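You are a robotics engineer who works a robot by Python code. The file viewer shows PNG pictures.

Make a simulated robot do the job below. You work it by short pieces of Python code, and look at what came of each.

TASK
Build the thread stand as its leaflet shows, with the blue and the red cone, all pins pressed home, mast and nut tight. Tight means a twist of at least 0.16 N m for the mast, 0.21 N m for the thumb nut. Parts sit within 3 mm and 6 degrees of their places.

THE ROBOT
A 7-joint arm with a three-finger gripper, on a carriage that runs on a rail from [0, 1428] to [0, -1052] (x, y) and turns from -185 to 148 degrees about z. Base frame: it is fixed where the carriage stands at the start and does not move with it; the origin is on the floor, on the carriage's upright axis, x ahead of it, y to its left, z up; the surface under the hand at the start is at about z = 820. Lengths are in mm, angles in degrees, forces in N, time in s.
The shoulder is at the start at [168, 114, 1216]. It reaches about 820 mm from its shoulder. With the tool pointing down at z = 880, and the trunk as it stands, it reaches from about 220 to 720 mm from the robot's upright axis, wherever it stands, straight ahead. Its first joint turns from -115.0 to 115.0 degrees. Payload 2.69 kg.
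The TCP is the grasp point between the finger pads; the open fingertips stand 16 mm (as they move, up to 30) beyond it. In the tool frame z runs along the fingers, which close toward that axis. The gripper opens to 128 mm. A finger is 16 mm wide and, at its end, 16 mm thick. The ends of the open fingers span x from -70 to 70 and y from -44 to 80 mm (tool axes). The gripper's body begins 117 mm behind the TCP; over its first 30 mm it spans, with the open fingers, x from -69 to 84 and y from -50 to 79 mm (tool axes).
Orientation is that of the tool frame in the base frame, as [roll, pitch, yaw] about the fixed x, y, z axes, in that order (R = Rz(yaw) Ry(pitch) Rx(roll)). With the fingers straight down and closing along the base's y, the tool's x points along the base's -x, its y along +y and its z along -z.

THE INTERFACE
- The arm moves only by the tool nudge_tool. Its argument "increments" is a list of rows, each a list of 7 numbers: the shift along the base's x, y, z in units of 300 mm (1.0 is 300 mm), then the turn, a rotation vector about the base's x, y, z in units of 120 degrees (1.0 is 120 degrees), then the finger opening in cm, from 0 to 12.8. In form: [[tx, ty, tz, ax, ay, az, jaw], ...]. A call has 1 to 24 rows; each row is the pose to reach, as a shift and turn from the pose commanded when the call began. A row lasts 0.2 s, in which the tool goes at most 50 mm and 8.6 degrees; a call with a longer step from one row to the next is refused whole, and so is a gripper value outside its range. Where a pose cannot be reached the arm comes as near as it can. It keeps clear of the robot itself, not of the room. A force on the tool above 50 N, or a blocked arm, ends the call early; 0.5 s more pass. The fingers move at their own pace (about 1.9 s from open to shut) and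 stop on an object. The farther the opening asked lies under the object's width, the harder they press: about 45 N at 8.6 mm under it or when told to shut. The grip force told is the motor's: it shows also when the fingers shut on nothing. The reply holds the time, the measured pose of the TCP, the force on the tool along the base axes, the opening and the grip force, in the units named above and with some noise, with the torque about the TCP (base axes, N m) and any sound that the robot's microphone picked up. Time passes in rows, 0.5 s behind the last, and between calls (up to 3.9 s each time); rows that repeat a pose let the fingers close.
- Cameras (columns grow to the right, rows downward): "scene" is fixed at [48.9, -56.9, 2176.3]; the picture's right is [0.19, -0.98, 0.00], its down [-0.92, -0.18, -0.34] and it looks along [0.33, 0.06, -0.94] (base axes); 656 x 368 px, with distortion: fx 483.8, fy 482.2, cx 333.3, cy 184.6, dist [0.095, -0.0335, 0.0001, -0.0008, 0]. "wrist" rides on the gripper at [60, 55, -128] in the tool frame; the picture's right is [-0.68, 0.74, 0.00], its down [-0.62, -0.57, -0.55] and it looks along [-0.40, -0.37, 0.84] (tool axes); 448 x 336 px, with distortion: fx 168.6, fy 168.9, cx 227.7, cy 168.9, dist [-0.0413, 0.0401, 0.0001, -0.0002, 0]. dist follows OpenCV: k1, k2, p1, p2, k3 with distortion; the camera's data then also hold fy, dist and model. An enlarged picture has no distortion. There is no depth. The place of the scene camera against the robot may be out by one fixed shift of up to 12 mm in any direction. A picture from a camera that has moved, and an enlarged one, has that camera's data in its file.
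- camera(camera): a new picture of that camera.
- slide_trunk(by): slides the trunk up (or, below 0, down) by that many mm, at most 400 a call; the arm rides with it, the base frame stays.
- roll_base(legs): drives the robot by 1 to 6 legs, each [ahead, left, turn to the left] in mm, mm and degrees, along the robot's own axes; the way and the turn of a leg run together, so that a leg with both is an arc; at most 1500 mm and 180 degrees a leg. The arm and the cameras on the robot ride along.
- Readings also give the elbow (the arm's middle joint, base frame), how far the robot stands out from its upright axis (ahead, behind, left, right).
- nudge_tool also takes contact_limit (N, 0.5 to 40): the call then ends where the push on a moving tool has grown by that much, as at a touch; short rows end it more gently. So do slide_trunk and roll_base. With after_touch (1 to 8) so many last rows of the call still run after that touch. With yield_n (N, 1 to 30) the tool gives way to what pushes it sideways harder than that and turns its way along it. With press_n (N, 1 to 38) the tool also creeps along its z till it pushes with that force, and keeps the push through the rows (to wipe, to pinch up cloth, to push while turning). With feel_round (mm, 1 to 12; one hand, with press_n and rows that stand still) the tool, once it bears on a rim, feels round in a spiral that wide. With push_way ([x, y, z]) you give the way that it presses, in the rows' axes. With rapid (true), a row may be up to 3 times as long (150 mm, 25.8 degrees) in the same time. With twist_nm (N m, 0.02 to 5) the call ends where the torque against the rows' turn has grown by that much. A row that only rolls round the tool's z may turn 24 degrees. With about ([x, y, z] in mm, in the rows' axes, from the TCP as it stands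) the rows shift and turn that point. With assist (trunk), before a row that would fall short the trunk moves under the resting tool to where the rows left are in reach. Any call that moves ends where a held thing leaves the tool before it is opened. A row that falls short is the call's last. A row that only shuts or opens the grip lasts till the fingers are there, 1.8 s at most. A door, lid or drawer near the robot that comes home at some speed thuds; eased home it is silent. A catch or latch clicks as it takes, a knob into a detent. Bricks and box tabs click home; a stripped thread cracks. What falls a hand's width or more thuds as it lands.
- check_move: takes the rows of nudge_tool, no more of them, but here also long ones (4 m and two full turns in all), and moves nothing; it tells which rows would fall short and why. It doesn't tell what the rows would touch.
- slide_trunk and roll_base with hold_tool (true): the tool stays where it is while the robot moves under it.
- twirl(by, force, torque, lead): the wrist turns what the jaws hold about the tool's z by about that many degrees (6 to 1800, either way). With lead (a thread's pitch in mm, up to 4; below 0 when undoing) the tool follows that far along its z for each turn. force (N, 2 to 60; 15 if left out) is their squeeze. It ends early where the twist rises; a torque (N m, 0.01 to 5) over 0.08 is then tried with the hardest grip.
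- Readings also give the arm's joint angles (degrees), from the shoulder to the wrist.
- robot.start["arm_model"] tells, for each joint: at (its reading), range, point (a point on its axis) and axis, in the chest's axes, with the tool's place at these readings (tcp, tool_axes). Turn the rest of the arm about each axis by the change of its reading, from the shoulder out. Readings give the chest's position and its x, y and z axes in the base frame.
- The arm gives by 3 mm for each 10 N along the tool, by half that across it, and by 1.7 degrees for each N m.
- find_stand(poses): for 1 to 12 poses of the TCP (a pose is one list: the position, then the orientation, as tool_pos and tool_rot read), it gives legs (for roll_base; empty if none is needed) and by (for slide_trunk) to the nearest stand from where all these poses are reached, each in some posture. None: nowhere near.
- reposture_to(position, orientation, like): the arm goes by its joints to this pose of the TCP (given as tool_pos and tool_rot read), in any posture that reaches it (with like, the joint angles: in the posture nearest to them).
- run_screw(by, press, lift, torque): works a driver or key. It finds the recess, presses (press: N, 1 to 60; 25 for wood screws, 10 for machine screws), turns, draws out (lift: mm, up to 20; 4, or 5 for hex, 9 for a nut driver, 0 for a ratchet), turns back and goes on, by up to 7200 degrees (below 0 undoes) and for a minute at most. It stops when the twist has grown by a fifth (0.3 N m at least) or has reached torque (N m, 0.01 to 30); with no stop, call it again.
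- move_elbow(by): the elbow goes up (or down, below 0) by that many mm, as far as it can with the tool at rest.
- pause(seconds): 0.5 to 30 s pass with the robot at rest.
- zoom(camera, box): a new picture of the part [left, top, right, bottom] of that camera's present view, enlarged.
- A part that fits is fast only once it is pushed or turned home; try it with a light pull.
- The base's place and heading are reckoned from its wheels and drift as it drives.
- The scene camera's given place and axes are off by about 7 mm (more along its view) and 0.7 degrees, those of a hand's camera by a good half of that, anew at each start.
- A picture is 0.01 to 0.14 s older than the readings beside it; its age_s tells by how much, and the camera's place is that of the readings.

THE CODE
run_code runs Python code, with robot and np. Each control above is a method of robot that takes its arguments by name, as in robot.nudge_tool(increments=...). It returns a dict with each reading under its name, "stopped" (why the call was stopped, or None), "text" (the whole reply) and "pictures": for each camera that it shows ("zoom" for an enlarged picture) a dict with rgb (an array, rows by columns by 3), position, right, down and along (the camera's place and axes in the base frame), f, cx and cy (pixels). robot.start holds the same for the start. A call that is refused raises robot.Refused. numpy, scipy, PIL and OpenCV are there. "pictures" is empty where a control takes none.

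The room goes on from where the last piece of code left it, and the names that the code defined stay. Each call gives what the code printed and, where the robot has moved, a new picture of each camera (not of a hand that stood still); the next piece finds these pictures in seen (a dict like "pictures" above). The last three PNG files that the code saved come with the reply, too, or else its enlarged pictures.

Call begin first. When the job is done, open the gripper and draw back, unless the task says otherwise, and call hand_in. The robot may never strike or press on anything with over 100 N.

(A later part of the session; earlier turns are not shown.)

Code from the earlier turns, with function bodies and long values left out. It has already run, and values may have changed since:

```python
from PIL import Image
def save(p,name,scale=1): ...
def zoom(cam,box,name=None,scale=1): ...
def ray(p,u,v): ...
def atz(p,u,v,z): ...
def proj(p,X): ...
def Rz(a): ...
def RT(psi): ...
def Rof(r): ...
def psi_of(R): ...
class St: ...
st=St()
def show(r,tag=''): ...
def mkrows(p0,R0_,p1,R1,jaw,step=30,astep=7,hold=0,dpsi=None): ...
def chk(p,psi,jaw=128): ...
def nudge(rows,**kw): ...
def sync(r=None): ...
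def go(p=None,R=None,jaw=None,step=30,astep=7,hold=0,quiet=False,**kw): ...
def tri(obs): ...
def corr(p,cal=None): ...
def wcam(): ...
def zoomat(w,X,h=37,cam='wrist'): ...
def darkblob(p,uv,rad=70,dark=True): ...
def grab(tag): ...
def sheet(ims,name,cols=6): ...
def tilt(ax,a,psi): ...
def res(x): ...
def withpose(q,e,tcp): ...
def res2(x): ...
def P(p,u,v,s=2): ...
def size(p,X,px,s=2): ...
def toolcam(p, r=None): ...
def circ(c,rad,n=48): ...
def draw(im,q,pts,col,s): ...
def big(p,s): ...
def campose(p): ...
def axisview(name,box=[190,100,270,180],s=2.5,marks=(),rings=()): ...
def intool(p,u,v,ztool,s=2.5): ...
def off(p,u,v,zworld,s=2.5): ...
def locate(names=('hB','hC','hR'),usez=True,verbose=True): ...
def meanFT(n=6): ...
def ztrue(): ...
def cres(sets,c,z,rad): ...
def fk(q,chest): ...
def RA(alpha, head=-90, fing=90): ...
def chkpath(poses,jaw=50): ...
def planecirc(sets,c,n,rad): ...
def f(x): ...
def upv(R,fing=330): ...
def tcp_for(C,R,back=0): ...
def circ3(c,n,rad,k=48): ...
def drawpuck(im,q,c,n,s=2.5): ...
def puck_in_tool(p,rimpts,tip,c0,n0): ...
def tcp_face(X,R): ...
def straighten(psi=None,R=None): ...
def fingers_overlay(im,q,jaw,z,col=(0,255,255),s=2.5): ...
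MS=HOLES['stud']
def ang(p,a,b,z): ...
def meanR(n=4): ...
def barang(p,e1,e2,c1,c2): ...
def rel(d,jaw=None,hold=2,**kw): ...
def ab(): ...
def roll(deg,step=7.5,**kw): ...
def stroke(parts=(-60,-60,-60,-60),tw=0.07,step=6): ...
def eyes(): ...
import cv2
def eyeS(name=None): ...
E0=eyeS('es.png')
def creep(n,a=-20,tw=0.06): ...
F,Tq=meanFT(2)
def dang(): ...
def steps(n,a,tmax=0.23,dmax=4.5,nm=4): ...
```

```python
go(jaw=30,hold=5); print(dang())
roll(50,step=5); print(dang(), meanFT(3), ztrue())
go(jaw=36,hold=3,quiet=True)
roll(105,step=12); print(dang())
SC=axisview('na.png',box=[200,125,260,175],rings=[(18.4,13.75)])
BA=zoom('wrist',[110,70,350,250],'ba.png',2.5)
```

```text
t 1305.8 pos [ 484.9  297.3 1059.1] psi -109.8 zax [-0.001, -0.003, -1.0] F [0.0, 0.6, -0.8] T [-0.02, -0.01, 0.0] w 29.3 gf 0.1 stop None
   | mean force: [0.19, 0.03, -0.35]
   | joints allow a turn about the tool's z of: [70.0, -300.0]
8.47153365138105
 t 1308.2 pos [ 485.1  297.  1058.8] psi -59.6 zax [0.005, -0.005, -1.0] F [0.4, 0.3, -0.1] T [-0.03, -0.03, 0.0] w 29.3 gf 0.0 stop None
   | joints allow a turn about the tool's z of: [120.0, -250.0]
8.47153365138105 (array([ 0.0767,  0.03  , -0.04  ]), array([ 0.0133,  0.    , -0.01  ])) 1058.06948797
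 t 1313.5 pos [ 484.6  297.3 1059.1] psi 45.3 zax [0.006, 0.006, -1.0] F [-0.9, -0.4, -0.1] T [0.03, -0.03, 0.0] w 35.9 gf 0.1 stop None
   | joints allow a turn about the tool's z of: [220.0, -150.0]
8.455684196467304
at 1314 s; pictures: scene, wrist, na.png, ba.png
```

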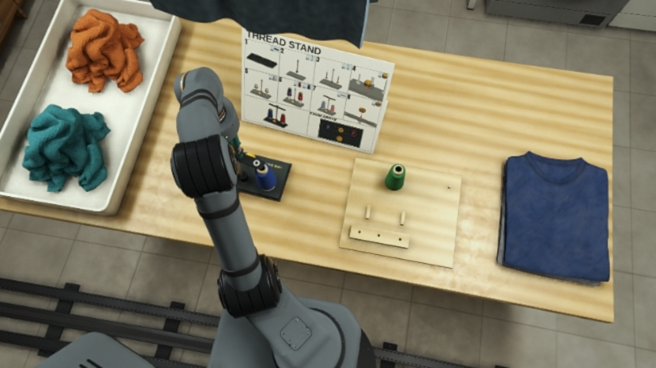

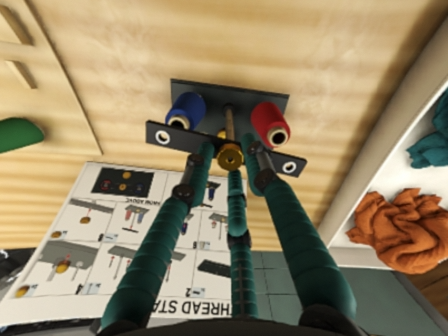

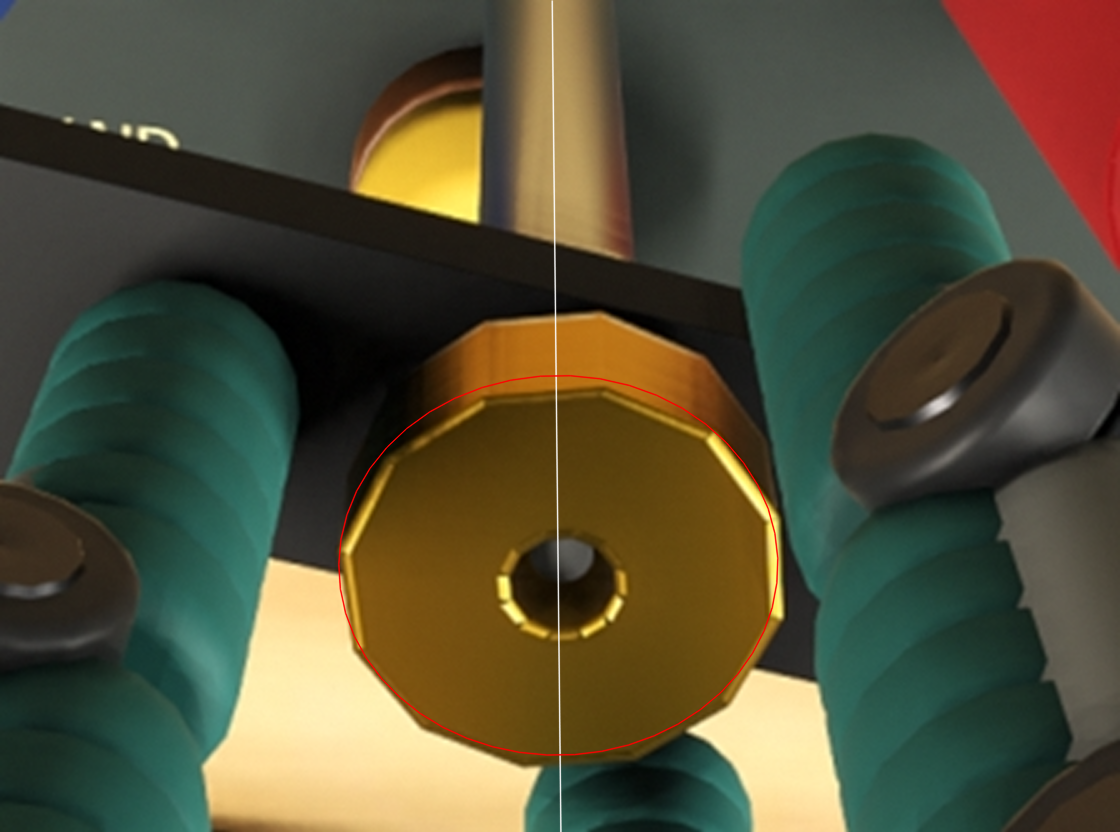

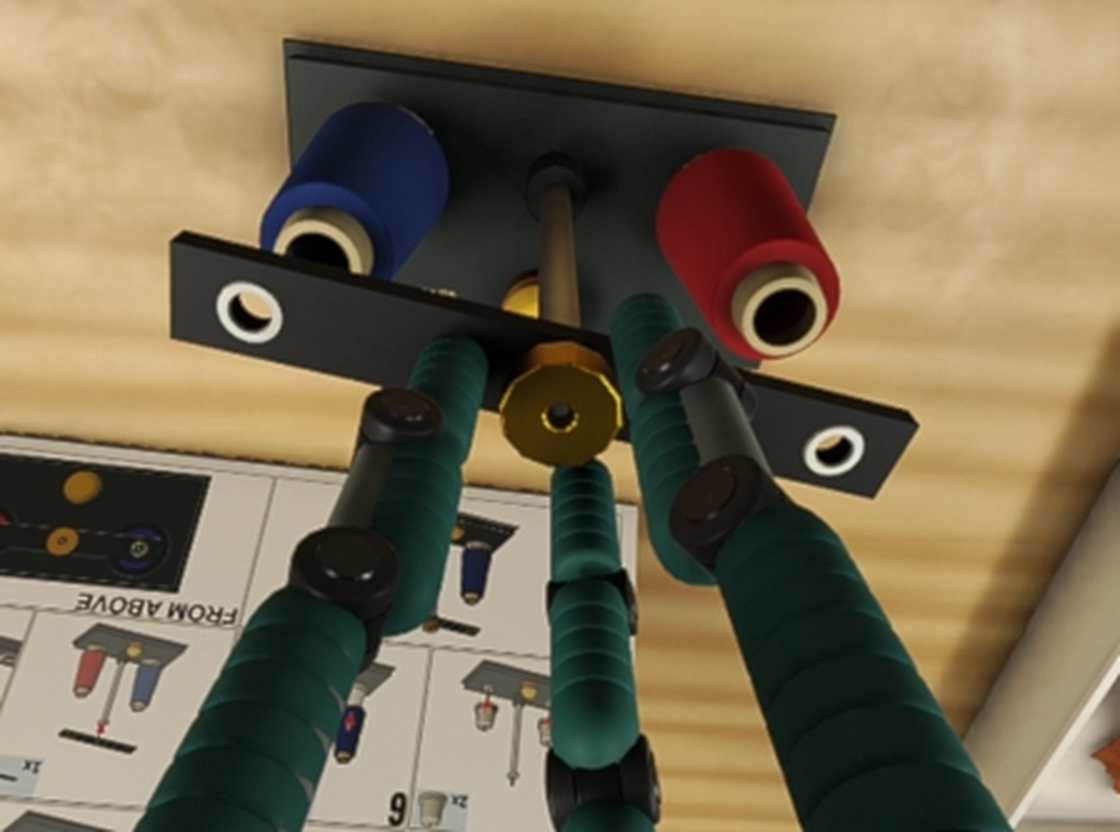

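```python
barang(BA,(250,311),(834,451),(285,39),(837,115))
CS=E0[0]+72.3*np.array([np.sin(np.radians(3.78)),np.cos(np.radians(3.78))])
def eyeS(name=None):
    p=zoom('scene',[228,142,288,176],name); rgb=p['rgb'].astype(int)
    m=((rgb.min(2)>140)&(rgb.max(2)-rgb.min(2)<28)).astype(np.uint8)
    n,lab,stats,cen=cv2.connectedComponentsWithStats(m)
    best=None
    for i in range(1,n):
        x,y,w,h,a=stats[i]
        if not(50<w<72 and 45<h<66): continue
        X=atz(p,x+(w-1)/2,y+(h-1)/2,1027.8)
        if abs(np.linalg.norm(X[:2]-CS)-72.3)<5: best=(X[:2].round(2),(int(w),int(h),int(a)))
    return best
def dang():
    e=eyeS()
    if e is None: return np.nan
    d=CS-e[0]; return np.degrees(np.arctan2(d[0],d[1]))-4.15
print(eyeS('es.png'),dang())
roll(85,step=12)
go(jaw=21,hold=6,quiet=True); print(meanFT(4))
steps(10,-6,tmax=0.085,dmax=25,nm=4)
_=eyeS('es.png')
```

```text
bar 12.29 [470.9405 226.83  ] [501.8502 368.7247] plate 4.2 [438.3902 182.4587] [455.8715 420.3349]
(array([478.34, 226.42]), (61, 55, 1409)) 8.254656783277062
 t 1315.5 pos [ 484.9  297.7 1059.3] psi 130.4 zax [-0.002, 0.003, -1.0] F [-0.3, 0.3, 0.0] T [-0.01, 0.0, -0.01] w 35.4 gf 0.0 stop None
   | joints allow a turn about the tool's z of: [310.0, -60.0]
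(array([ 1.32 , -1.025,  0.135]), array([-0.035 , -0.025 ,  0.0075]))
124.3 [ 0.1 -0.2  0.1] [0.    0.025 0.065] 26.7 bar+ 9.07 []
118.4 [ 0.5 -0.2  0.1] [-0.005  0.03   0.06 ] 26.7 bar+ 9.68 []
112.2 [0.2 0.1 0.1] [-0.015  0.022  0.062] 26.7 bar+ 10.37 []
106.2 [ 0.5 -2.4  0.1] [-0.015 -0.01   0.07 ] 26.7 bar+ 11.06 []
100.5 [ 0.5 -2.3 -0.1] [-0.035  0.02   0.062] 26.7 bar+ 11.74 []
94.4 [ 0.5 -2.6 -0. ] [-0.02  -0.02   0.088] 26.7 bar+ 12.4 []
at 1337 s; pictures: scene, wrist, es.png
```

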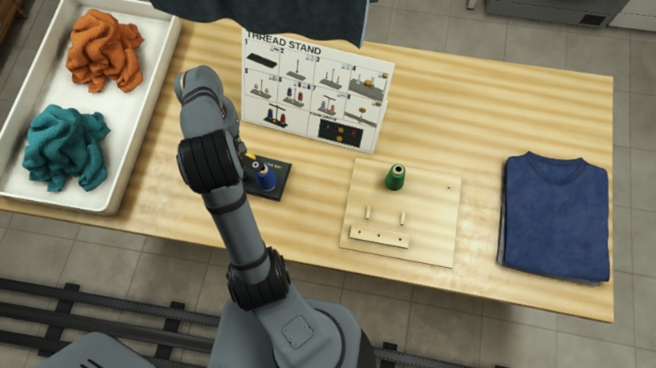

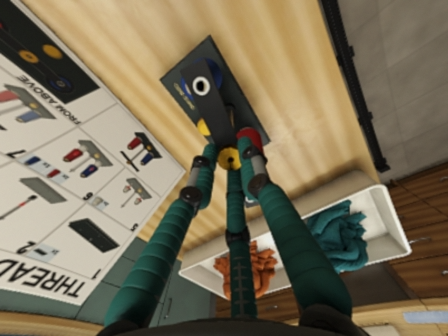

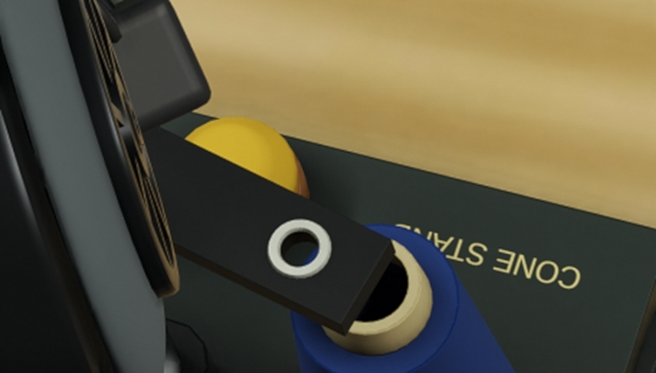

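```python
go(jaw=36,hold=5,quiet=True)
Rm,pm=meanR(); print(pm,Rm[:,2],psi_of(Rm)); CT=np.array([484.6,297.8])
sync(); st.R=Rm; st.p=pm
go([484.6,297.8,1100],R=RT(psi_of(Rm)),step=8)
go(R=45,step=8,quiet=True)
tz=ztrue(); ZOFF=tz-st.p[2]; print(tz,ZOFF,dang())
BA=zoom('wrist',[130,60,340,218],'ba.png',2.5)
SC=axisview('na.png',box=[205,115,255,153],rings=[(tz-1041,13.75)])
```

```text
[ 484.75  298.2  1059.9 ] [-0.002   0.0033 -1.    ] 94.40017453314668
 t 1342.2 pos [ 483.9  297.5 1099.8] psi 94.4 zax [-0.002, 0.003, -1.0] F [0.2, -0.2, -0.1] T [0.0, -0.01, -0.02] w 35.7 gf 0.2 stop None
   | joints allow a turn about the tool's z of: [270.0, -90.0]
1098.93190219 -1.0680978099999265 12.30685848516242
at 1344 s; pictures: scene, wrist, ba.png, na.png
```

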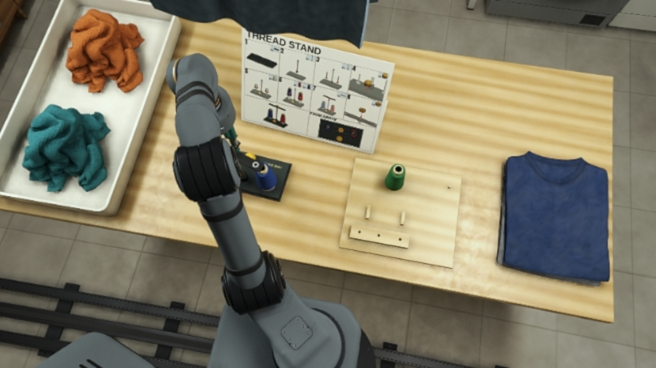

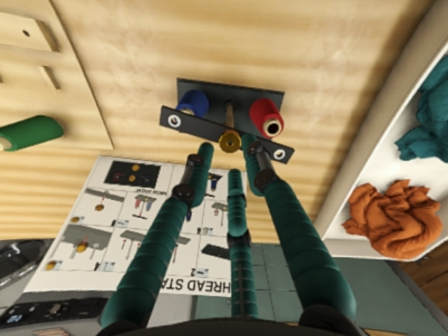

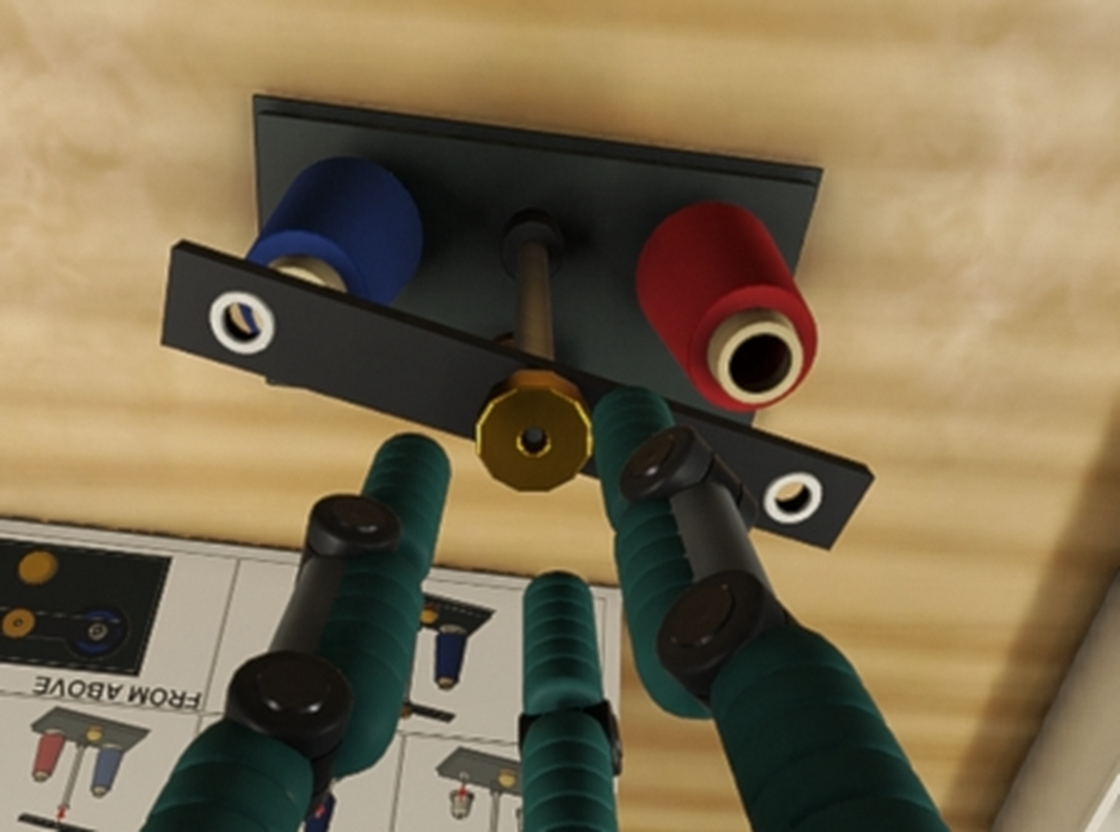

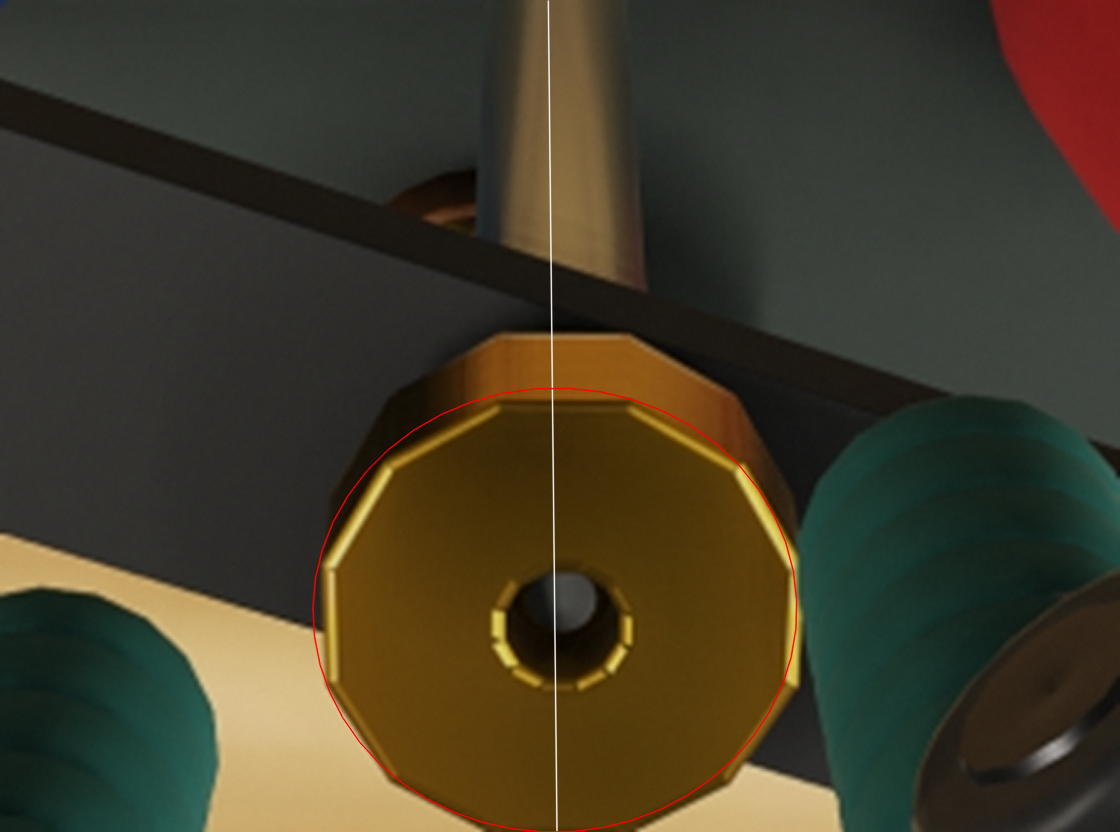

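```python
barang(BA,(241,322),(793,497),(254,94),(823,168))
for c in [(177,246),(161,344),(873,477),(830,548)]: print(atz(*P(BA,*c,2.5),1027.3).round(1))
FT0=zoom('wrist',[218,94,242,112]); 
def enh(p,name,g=0.55,s=2):
    a=p['rgb'].astype(float); lo,hi=np.percentile(a,1),np.percentile(a,90)
    a=np.clip((a-lo)/(hi-lo),0,1)**g*255
    Image.fromarray(a.astype(np.uint8)).resize((a.shape[1]*s,a.shape[0]*s),Image.BICUBIC).save(name)
enh(FT0,'ft0.png')
def pushpose(th,gap,r=72,z=1042.5,side=1):
    t=np.radians(th); u=-np.array([np.sin(t),np.cos(t)]); n=np.array([-np.cos(t),np.sin(t)])*side
    q=CT+r*u+(15+17.2+gap)*n
    return np.array([q[0],q[1],z]),30-th
q,ps=pushpose(16.5,10); print(q,ps)
go([q[0],q[1],1100],R=ps,jaw=10,step=20,hold=3)
go([q[0],q[1],1065],jaw=0,step=10,hold=2)
axisview('na.png',box=[170,90,310,195],rings=[(st.p[2]+ZOFF-1027.3,17.2)]);
```

```text
bar 16.15 [465.6178 227.7348] [505.9406 366.9898] plate 4.22 [437.9613 181.6589] [455.4902 419.3947]
[ 449.   215.5 1027.3]
[ 472.   207.7 1027.3]
[ 499.4  386.6 1027.3]
[ 521.4  380.6 1027.3]
[ 423.6887  240.7504 1042.5   ] 13.5
 t 1345.9 pos [ 424.7  240.8 1099.2] psi 13.4 zax [0.003, -0.003, -1.0] F [-0.4, 0.8, -0.4] T [-0.05, 0.02, 0.0] w 8.8 gf 0.1 stop None
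   | mean force: [0.01, -0.22, -0.48]
   | joints allow a turn about the tool's z of: [190.0, -180.0]
 t 1347.2 pos [ 422.7  241.2 1066. ] psi 13.4 zax [0.003, -0.003, -1.0] F [0.8, -0.1, 0.7] T [-0.01, 0.0, -0.04] w 2.4 gf 44.8 stop None
   | mean force: [0.14, 0.12, 0.08]
   | joints allow a turn about the tool's z of: [190.0, -180.0]
at 1347 s; pictures: scene, wrist, ft0.png, na.png
```

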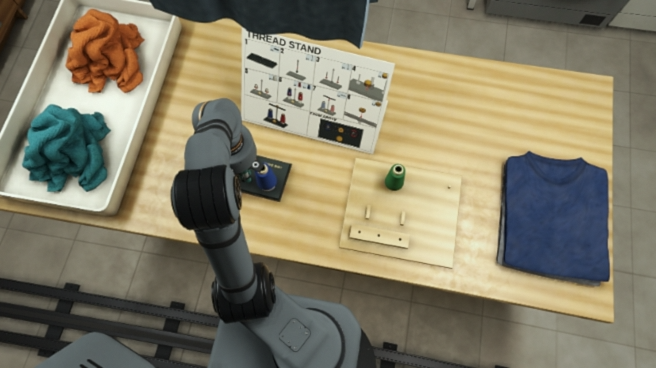

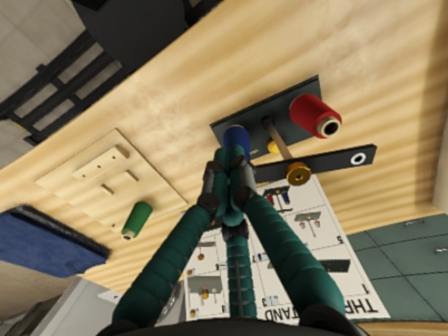

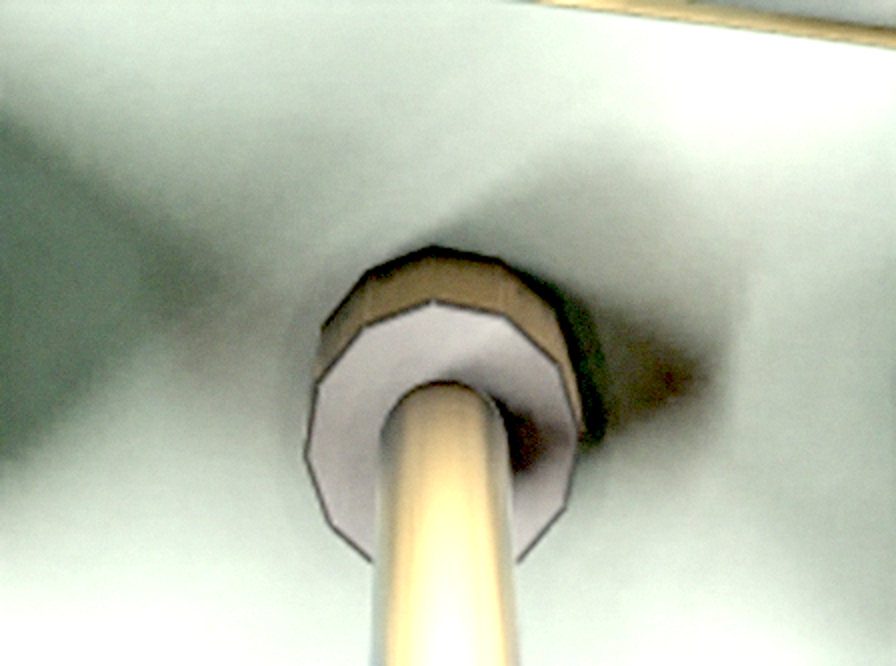

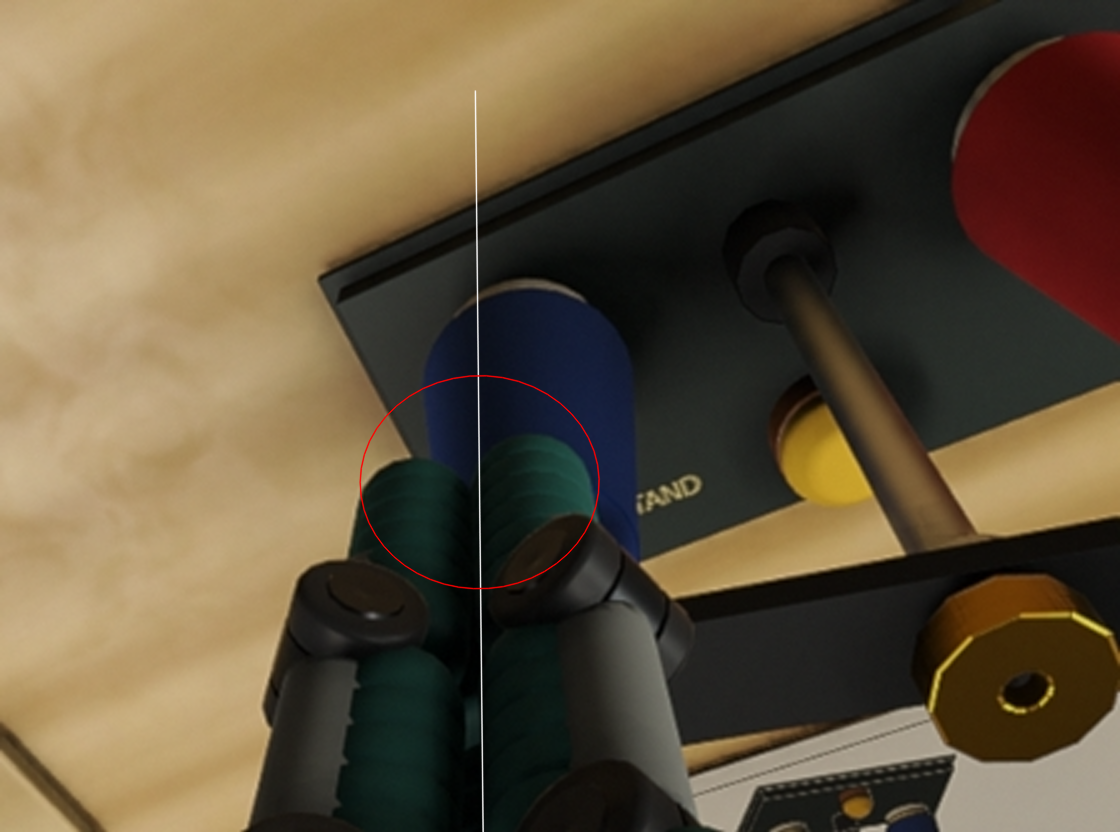

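```python
def pushpose(th,gap,r=70,z=1043,side=1):
    t=np.radians(th); u=-np.array([np.sin(t),np.cos(t)]); n=np.array([-np.cos(t),np.sin(t)])*side
    q=CT+r*u+(12+17.2+gap)*n
    return np.array([q[0],q[1],z]),30-th
q,ps=pushpose(16.2,11); go(q,R=ps,step=4,contact_limit=3)
F0,T0=meanFT(4); print(F0)
def redeye():
    p=zoom('wrist',[300,100,440,260]); rgb=p['rgb'].astype(int)
    m=((rgb.min(2)>130)&(rgb.max(2)-rgb.min(2)<30)).astype(np.uint8)
    n,lab,stats,cen=cv2.connectedComponentsWithStats(m); out=[]
    for i in range(1,n):
        x,y,w,h,a=stats[i]
        if a<60 or a>1500 or not(0.6<w/h<1.8): continue
        X=atz(corr(p),x+(w-1)/2,y+(h-1)/2,1027.8); d=X[:2]-MS[:2]
        if 66<np.linalg.norm(d)<78 and d[1]>0: out.append(round(float(np.degrees(np.arctan2(d[0],d[1]))),2))
    return out
print(redeye())
for th,gap in [(16.2,6),(16.2,3),(16.2,0),(14,0),(12,0),(10,0)]:
    q,ps=pushpose(th,gap); r=go(q,R=ps,step=1.0,astep=1,quiet=True)
    Fm=np.array(r['ft_force'])
    F,Tq=meanFT(2); print(th,gap,Fm,(F-F0).round(2),redeye())
    if np.linalg.norm(F-F0)>3.5: break
axisview('na.png',box=[200,90,400,240]);
```

```text
t 1348.8 pos [ 426.3  241.6 1043. ] psi 13.7 zax [0.003, -0.005, -1.0] F [0.4, 0.5, -0.5] T [-0.02, -0.03, 0.0] w 2.4 gf 44.6 stop None
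   | joints allow a turn about the tool's z of: [190.0, -180.0]
[-0.0575  0.0775  0.09  ]
[15.89]
16.2 6 [ 0.5 -0.1  0.5] [-0.01 -0.14 -0.22] [15.36]
16.2 3 [-0.1  0.5 -0.2] [-0.01 -0.23  0.08] [15.3]
16.2 0 [-1.2  1.2  0.6] [-1.13 -0.03 -0.22] [14.65]
14 0 [-2.7  1.3 -0.6] [-2.59  1.15 -0.3 ] [14.27]
12 0 [-4.   1.6 -0.3] [-2.28  1.57 -0.2 ] [12.15]
10 0 [-4.   0.7  1. ] [-2.67  0.55 -0.36] [9.36]
at 1362 s; pictures: scene, wrist, na.png
```

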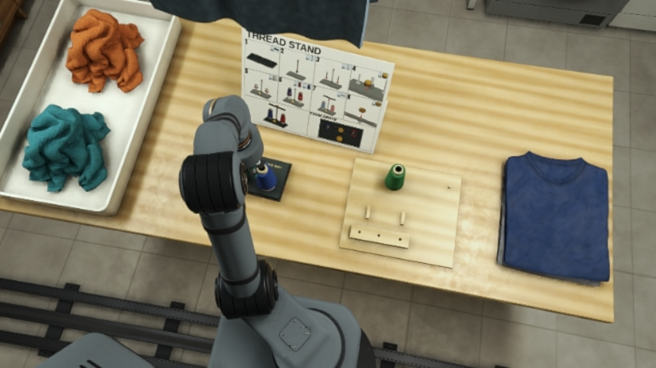

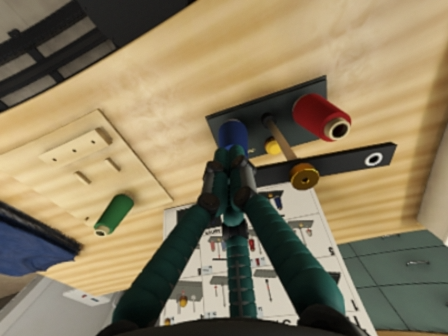

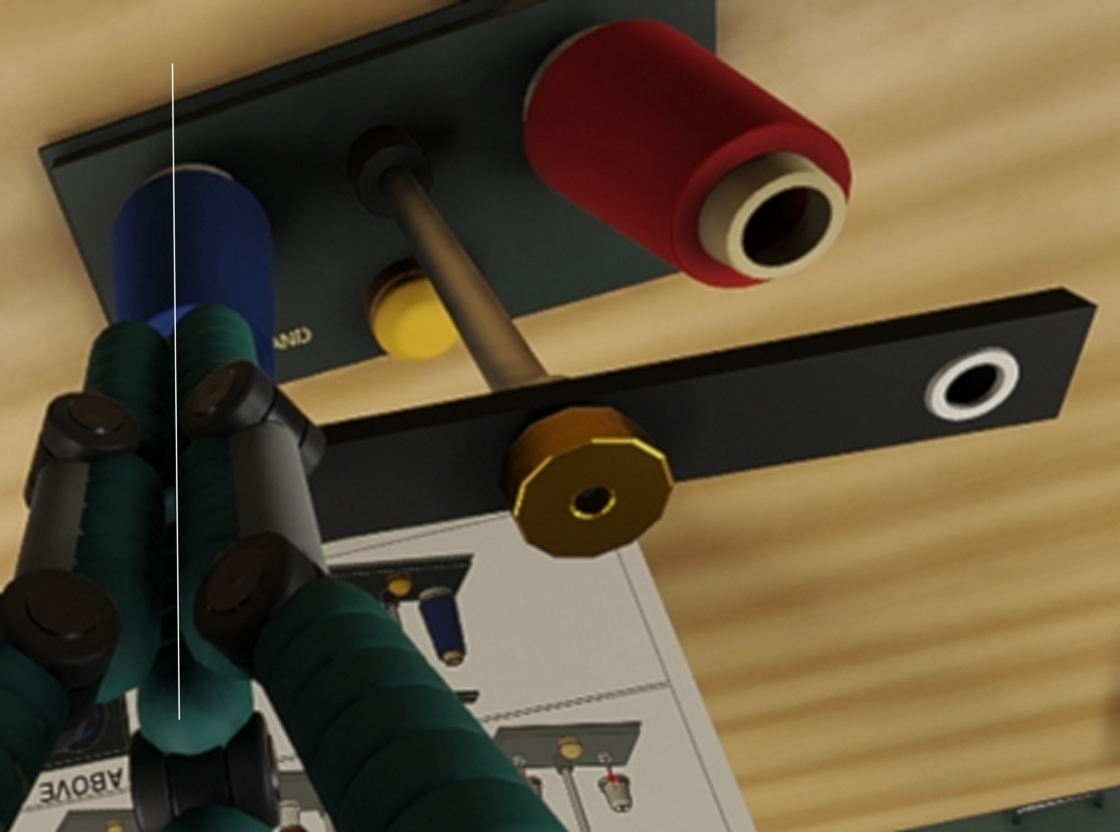

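```python
def facet(p,pts,z,s):
    X=np.array([atz(corr(p),(u+.5)/s-.5,(v+.5)/s-.5,z)[:2] for u,v in pts])
    # circle fit
    A=np.c_[2*X,np.ones(len(X))]; c=np.linalg.lstsq(A,(X**2).sum(1),rcond=None)[0][:2]
    a=np.degrees(np.arctan2(X[:,1]-c[1],X[:,0]-c[0]))
    ph=np.degrees(np.angle(np.exp(1j*np.radians(a*12)).mean()))/12
    return round(ph%30,2),(a%30).round(1),c.round(1),np.linalg.norm(X-c,axis=1).mean().round(2)
print('foot before',facet(FT0,[(328,524),(305,457),(317,381),(365,324),(435,301),(505,315),(558,362),(579,432),(567,506)],862,2))
print('nut before',facet(SC,[(390,779),(329,683),(329,567),(388,464),(499,403),(631,403),(741,466),(796,571),(794,686),(731,782)],1041,2.5))
FT1=zoom('wrist',[256,110,284,131]); enh(FT1,'ft1.png')
NT1=zoom('wrist',[284,162,324,192],'nt1.png',2)
```

```text
foot before (np.float64(6.7), array([6.1, 7. , 6. , 5.9, 5.7, 6.3, 7.6, 8.1, 7.5]), array([487.3, 297.7]), np.float64(12.91))
nut before (np.float64(17.18), array([16.6, 17.2, 16.8, 17. , 17.3, 17.1, 17.3, 17.4, 17.2, 17.7]), array([487.1, 297.8]), np.float64(13.85))
at 1362 s; pictures: ft1.png, nt1.png
```

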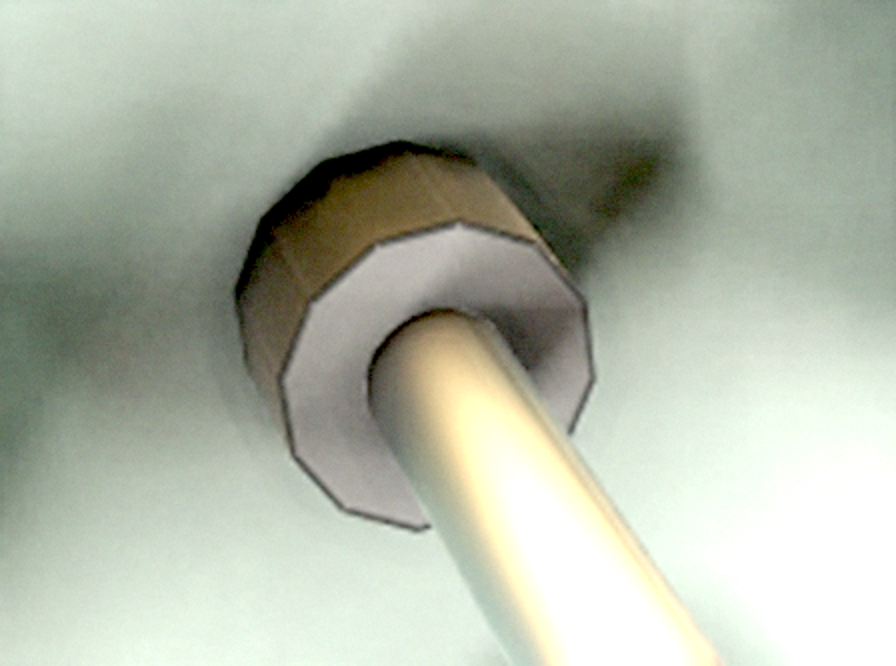

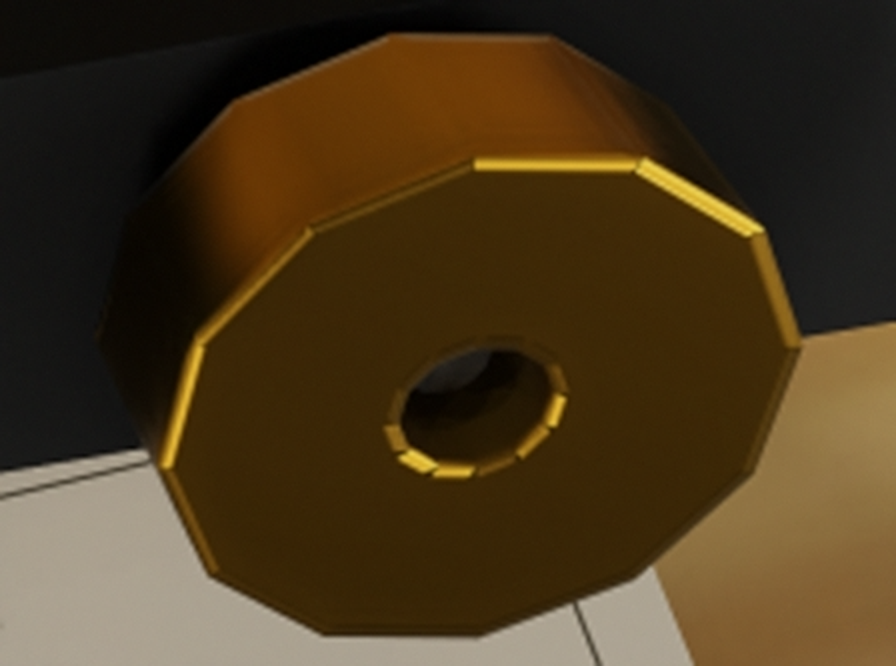

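```python
print('foot now',facet(FT1,[(419,528),(343,510),(293,456),(282,378),(312,300),(377,244),(458,223),(535,241),(584,298),(594,378)],862,2))
print('nut now',facet(NT1,[(213,573),(165,467),(199,343),(310,230),(474,161),(640,160),(761,231),(799,346),(752,473),(636,578),(481,635),(325,633)],1041,2))
print(redeye())
```

```text
foot now (np.float64(7.52), array([7.9, 7.3, 7.5, 6.8, 6.8, 7.2, 7.6, 8. , 8.5, 7.6]), array([487.1, 298.6]), np.float64(12.82))
nut now (np.float64(21.93), array([21.6, 21.5, 22. , 22.4, 22.3, 22.6, 22.1, 22.1, 21.9, 21.9, 21.8, 21.1]), array([486.7, 298.4]), np.float64(13.78))
[9.12]
at 1362 s; pictures: 1606_zoom.png
```

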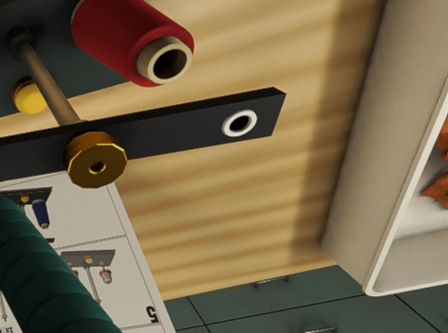

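```python
for th in [6,2,-2,-6,-10,-14,-18,-22,-26]:
    q,ps=pushpose(th,0); r=go(q,R=ps,step=1.0,astep=1,quiet=True)
    Fm=np.array(r['ft_force'])
    F,Tq=meanFT(1); print(th,Fm,(F-F0).round(2),redeye())
    if np.linalg.norm(F-F0)>4 or r['stopped']: break
axisview('na.png',box=[200,90,400,240]);
```

```text
6 [-2.7  0.4  0.2] [-2.59  0.7  -0.02] [5.7]
2 [-3.1  1.4 -0.4] [-2.86  0.67 -0.11] [1.47]
-2 [-2.7  1.6 -0.3] [-2.26 -0.11 -0.24] [-2.31]
-6 [-3.7 -0.5 -1.1] [-2.63 -0.68 -0.28] [-6.95]
-10 [-1.7 -1.1 -0.5] [-1.68 -0.45 -0.59] [-9.95]
-14 [-1.9 -1.5 -0.8] [-1.93 -0.67 -0.5 ] [-13.96]
-18 [-0.9 -0.4  0.5] [-0.35 -0.52 -0.12] [-18.56]
-22 [ 0.1  0.5 -0.3] [-0.1  -0.19  0.23] [-22.63]
-26 [-0.9  0.9 -0.6] [ 0.04  0.04 -0.01] [-27.67]
at 1381 s; pictures: scene, wrist, na.png
```

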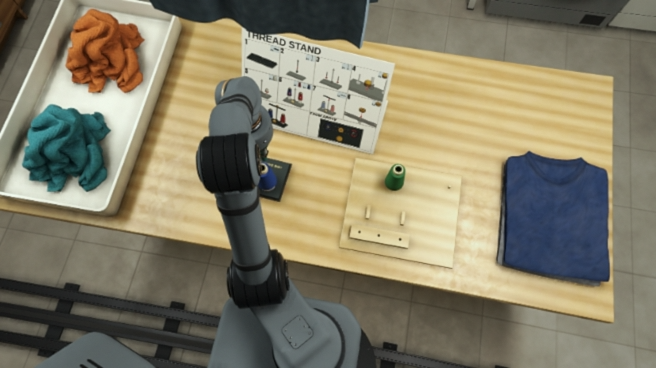

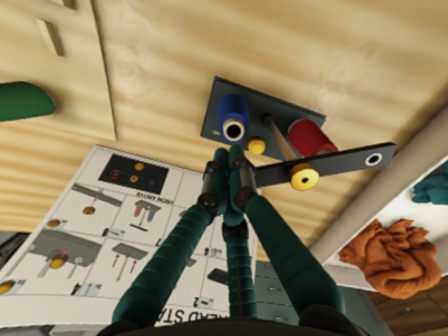

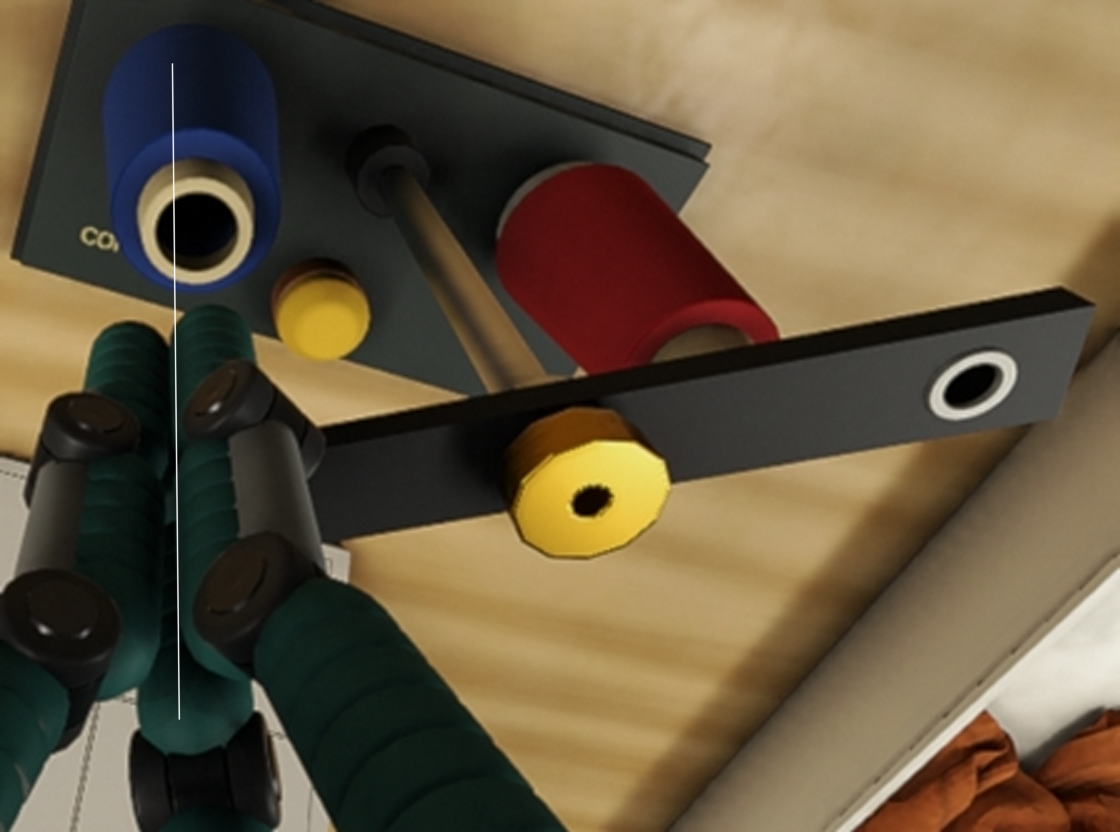

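```python
FT2=zoom('wrist',[256,110,284,131]); enh(FT2,'ft1.png')
NT2=zoom('wrist',[284,162,324,192],'nt1.png',2)
```

```text
at 1381 s; pictures: ft1.png, nt1.png
```

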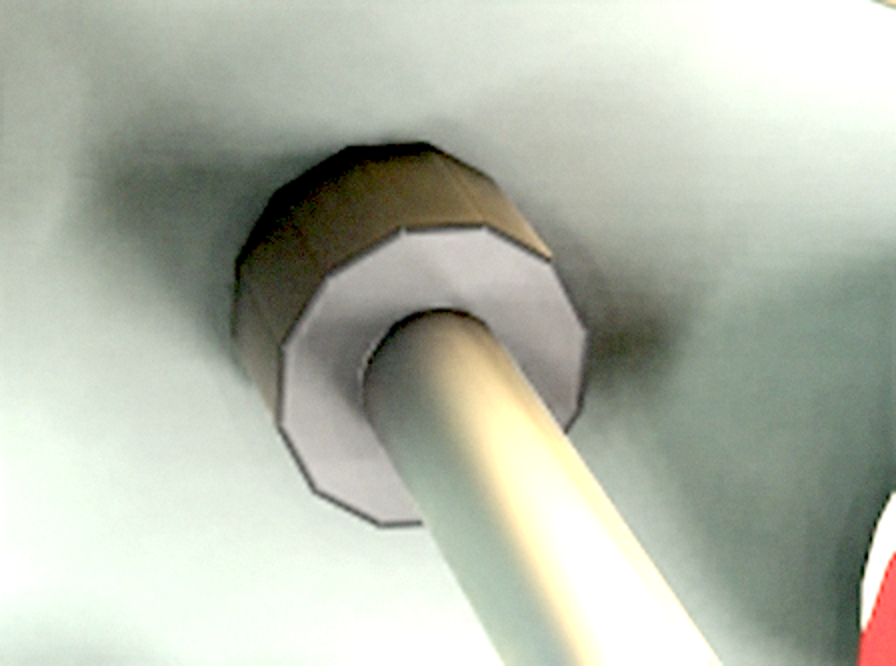

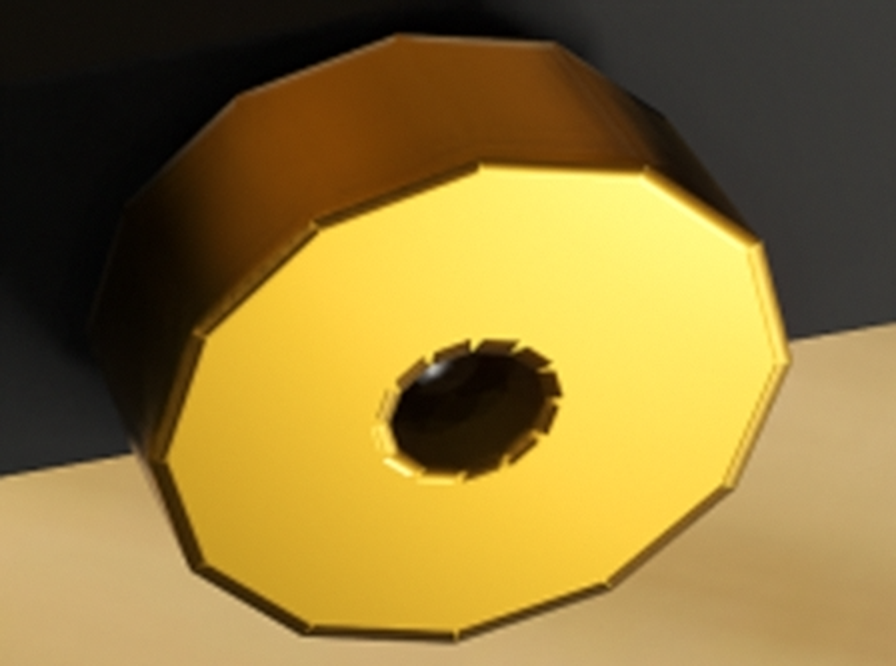

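```python
print('foot now',facet(FT2,[(383,524),(314,490),(279,423),(282,344),(329,274),(402,230),(484,226),(551,260),(585,329),(581,409)],862,2))
print('nut now',facet(NT2,[(197,568),(158,461),(200,335),(314,226),(481,163),(645,167),(758,242),(787,359),(733,487),(611,585),(456,637),(307,630)],1041,2))
```

```text
foot now (np.float64(1.99), array([2.8, 1.7, 1. , 1. , 1.6, 2. , 2.1, 3. , 2.5, 2.2]), array([485. , 298.9]), np.float64(12.79))
nut now (np.float64(25.75), array([25.6, 26.1, 26. , 26.5, 26. , 26.1, 25.9, 25.9, 25.2, 25.5, 25.2, 25.2]), array([485.3, 298.8]), np.float64(13.78))
at 1381 s; pictures: none, as the robot has not moved
```

```python
q,ps=pushpose(-26,6); go(q,R=ps,step=2,quiet=True)
go([q[0],q[1],1100],step=10,quiet=True)
go([484.6,297.8,1100],R=133,jaw=36,step=15,hold=3)
Rm,pm=meanR(); print(pm,Rm[:,2],psi_of(Rm))
st.R=Rm; go([484.6,297.8,1078],R=133,step=6,quiet=True)
Rm,pm=meanR(); print(pm,Rm[:,2],psi_of(Rm))
tz=ztrue(); ZOFF=tz-st.p[2]; print(tz,ZOFF,dang())
SC=axisview('na.png',box=[200,120,260,170],rings=[(tz-1041,13.75)])
```

```text
t 1386.0 pos [ 484.1  297.9 1099.8] psi 132.8 zax [0.005, -0.0, -1.0] F [-0.3, -0.4, -0.4] T [0.01, 0.01, 0.0] w 36.1 gf 0.0 stop None
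   | mean force: [0.44, -0.25, -0.1]
   | joints allow a turn about the tool's z of: [310.0, -50.0]
[ 484.1  297.9 1099.8] [ 0.0049 -0.0002 -1.    ] 132.70034906655926
[ 484.5  298.  1077.4] [-0.0025 -0.0024 -1.    ] 133.20000000000002
1076.1947838750002 -1.805216124999788 -31.1750905523377
at 1391 s; pictures: scene, wrist, na.png
```

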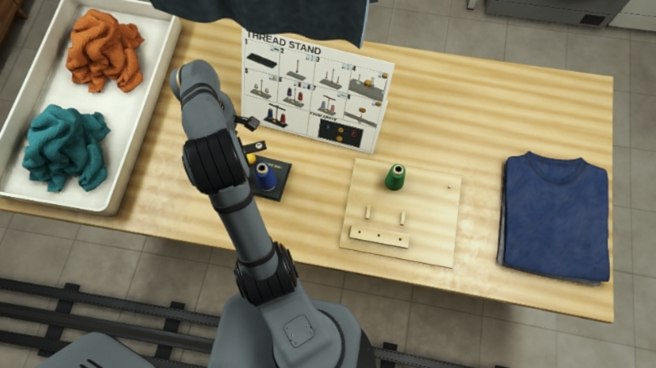

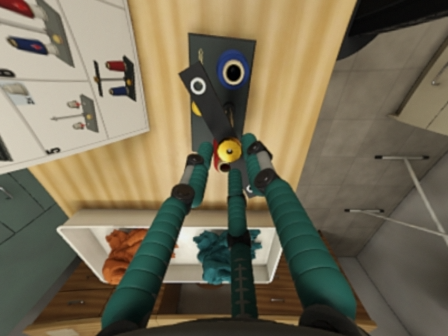

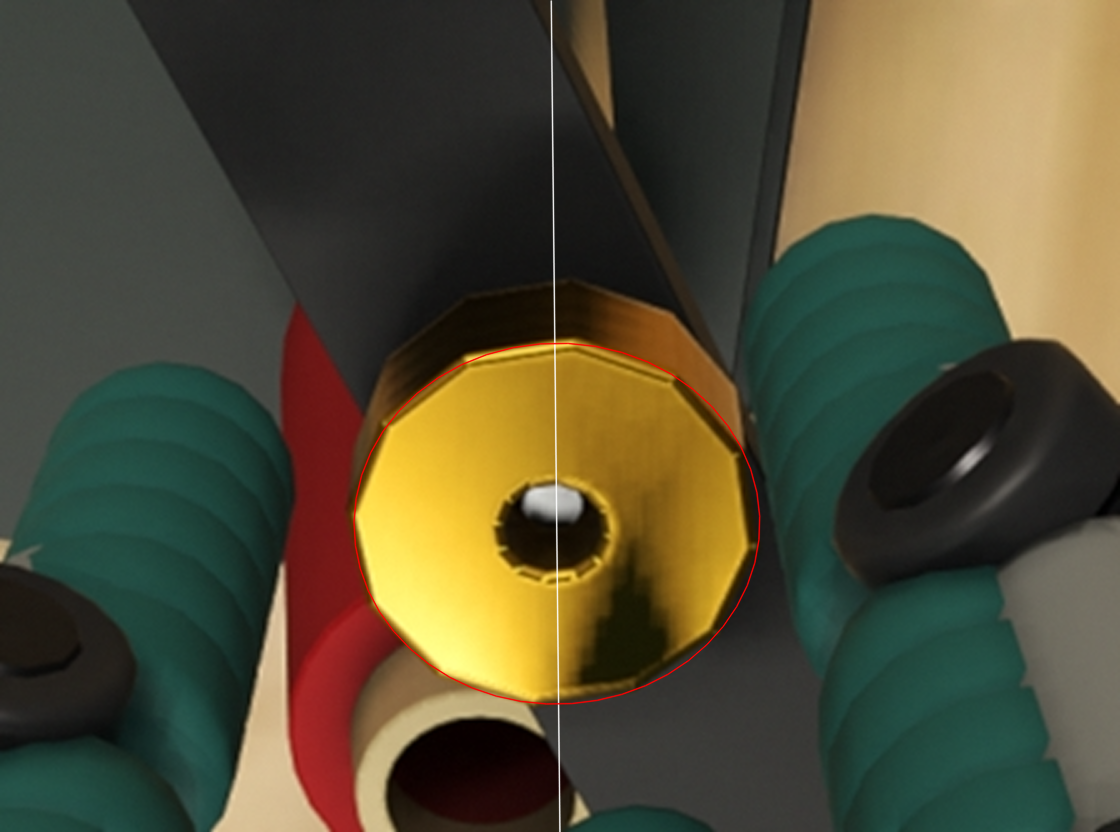

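```python
go([484.6,297.8,1060],step=4,quiet=True,hold=2); print(ztrue())
go(jaw=21,hold=6,quiet=True); print(meanFT(4), dang())
LOG=[]
def steps(n,a,tmax=0.23,dstop=99,nm=4):
    for i in range(n):
        rows=[[0,0,0,0,0,a*j/3/120,st.jaw/10] for j in range(1,4)]
        r=nudge(rows); st.R=Rz(a)@st.R
        F,Tq=meanFT(nm); d=dang(); ps=psi_of(Rof(st.r)); LOG.append((ps,Tq[2],d))
        print(round(ps,1),F.round(1),Tq.round(3),'first',r['torque'][2],st.r['width'],'bar',round(d,2),[l for l in r['text'].split('\n') if 'sound' in l or 'heard' in l])
        if r['stopped'] or Tq[2]>tmax or d>dstop: return False
        if np.linalg.norm(F)>2.5: rel([F[0]*0.12,F[1]*0.12,F[2]*0.2])
    return True
steps(14,-4,tmax=0.11)
_=eyeS('es.png')
```

```text
1059.2373089
(array([ 0.34, -0.08, -0.04]), array([-0.0175, -0.0125,  0.035 ])) -30.97424749602785
129.1 [ 0.4 -0.4  0.1] [-0.02   0.003  0.01 ] first 0.06 26.8 bar -26.76 []
125.5 [2.5 0.5 0.2] [ 0.02  -0.012  0.042] first 0.08 26.8 bar -22.82 []
121.1 [ 0.4 -0.4  0. ] [-0.065 -0.04   0.068] first 0.09 26.8 bar -18.91 []
117.1 [ 0.5  0.  -0.1] [-0.     0.02   0.065] first 0.15 26.8 bar -15.23 []
113.3 [0.2 0.  0.1] [-0.008  0.002  0.055] first 0.18 26.8 bar -11.97 []
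109.3 [0.  0.  0.1] [-0.012 -0.02   0.07 ] first 0.22 26.5 bar -8.71 []
105.2 [-0.1 -0.1  0.1] [0.01  0.005 0.062] first 0.19 26.5 bar -7.16 []
101.0 [-0.1  0.   0. ] [0.005 0.01  0.062] first 0.19 26.8 bar -6.05 []
97.5 [ 0.1  0.1 -0. ] [-0.005 -0.008  0.073] first 0.21 26.8 bar -4.82 []
93.5 [ 0.2 -0.2  0. ] [0.002 0.018 0.07 ] first 0.25 26.8 bar -3.26 []
89.1 [ 0.3 -2.1  0.1] [-0.038 -0.015  0.078] first 0.22 26.8 bar -2.06 []
85.4 [ 0.3 -2.3 -0.1] [-0.02  -0.028  0.078] first 0.21 26.8 bar -0.83 []
81.0 [ 0.2 -0.3  0.2] [ 0.015 -0.017  0.092] first 0.23 26.8 bar 0.3 []
77.2 [-0.1 -0.1  0.1] [ 0.022 -0.008  0.068] first 0.24 26.8 bar 2.06 []
at 1438 s; pictures: scene, wrist, es.png
```

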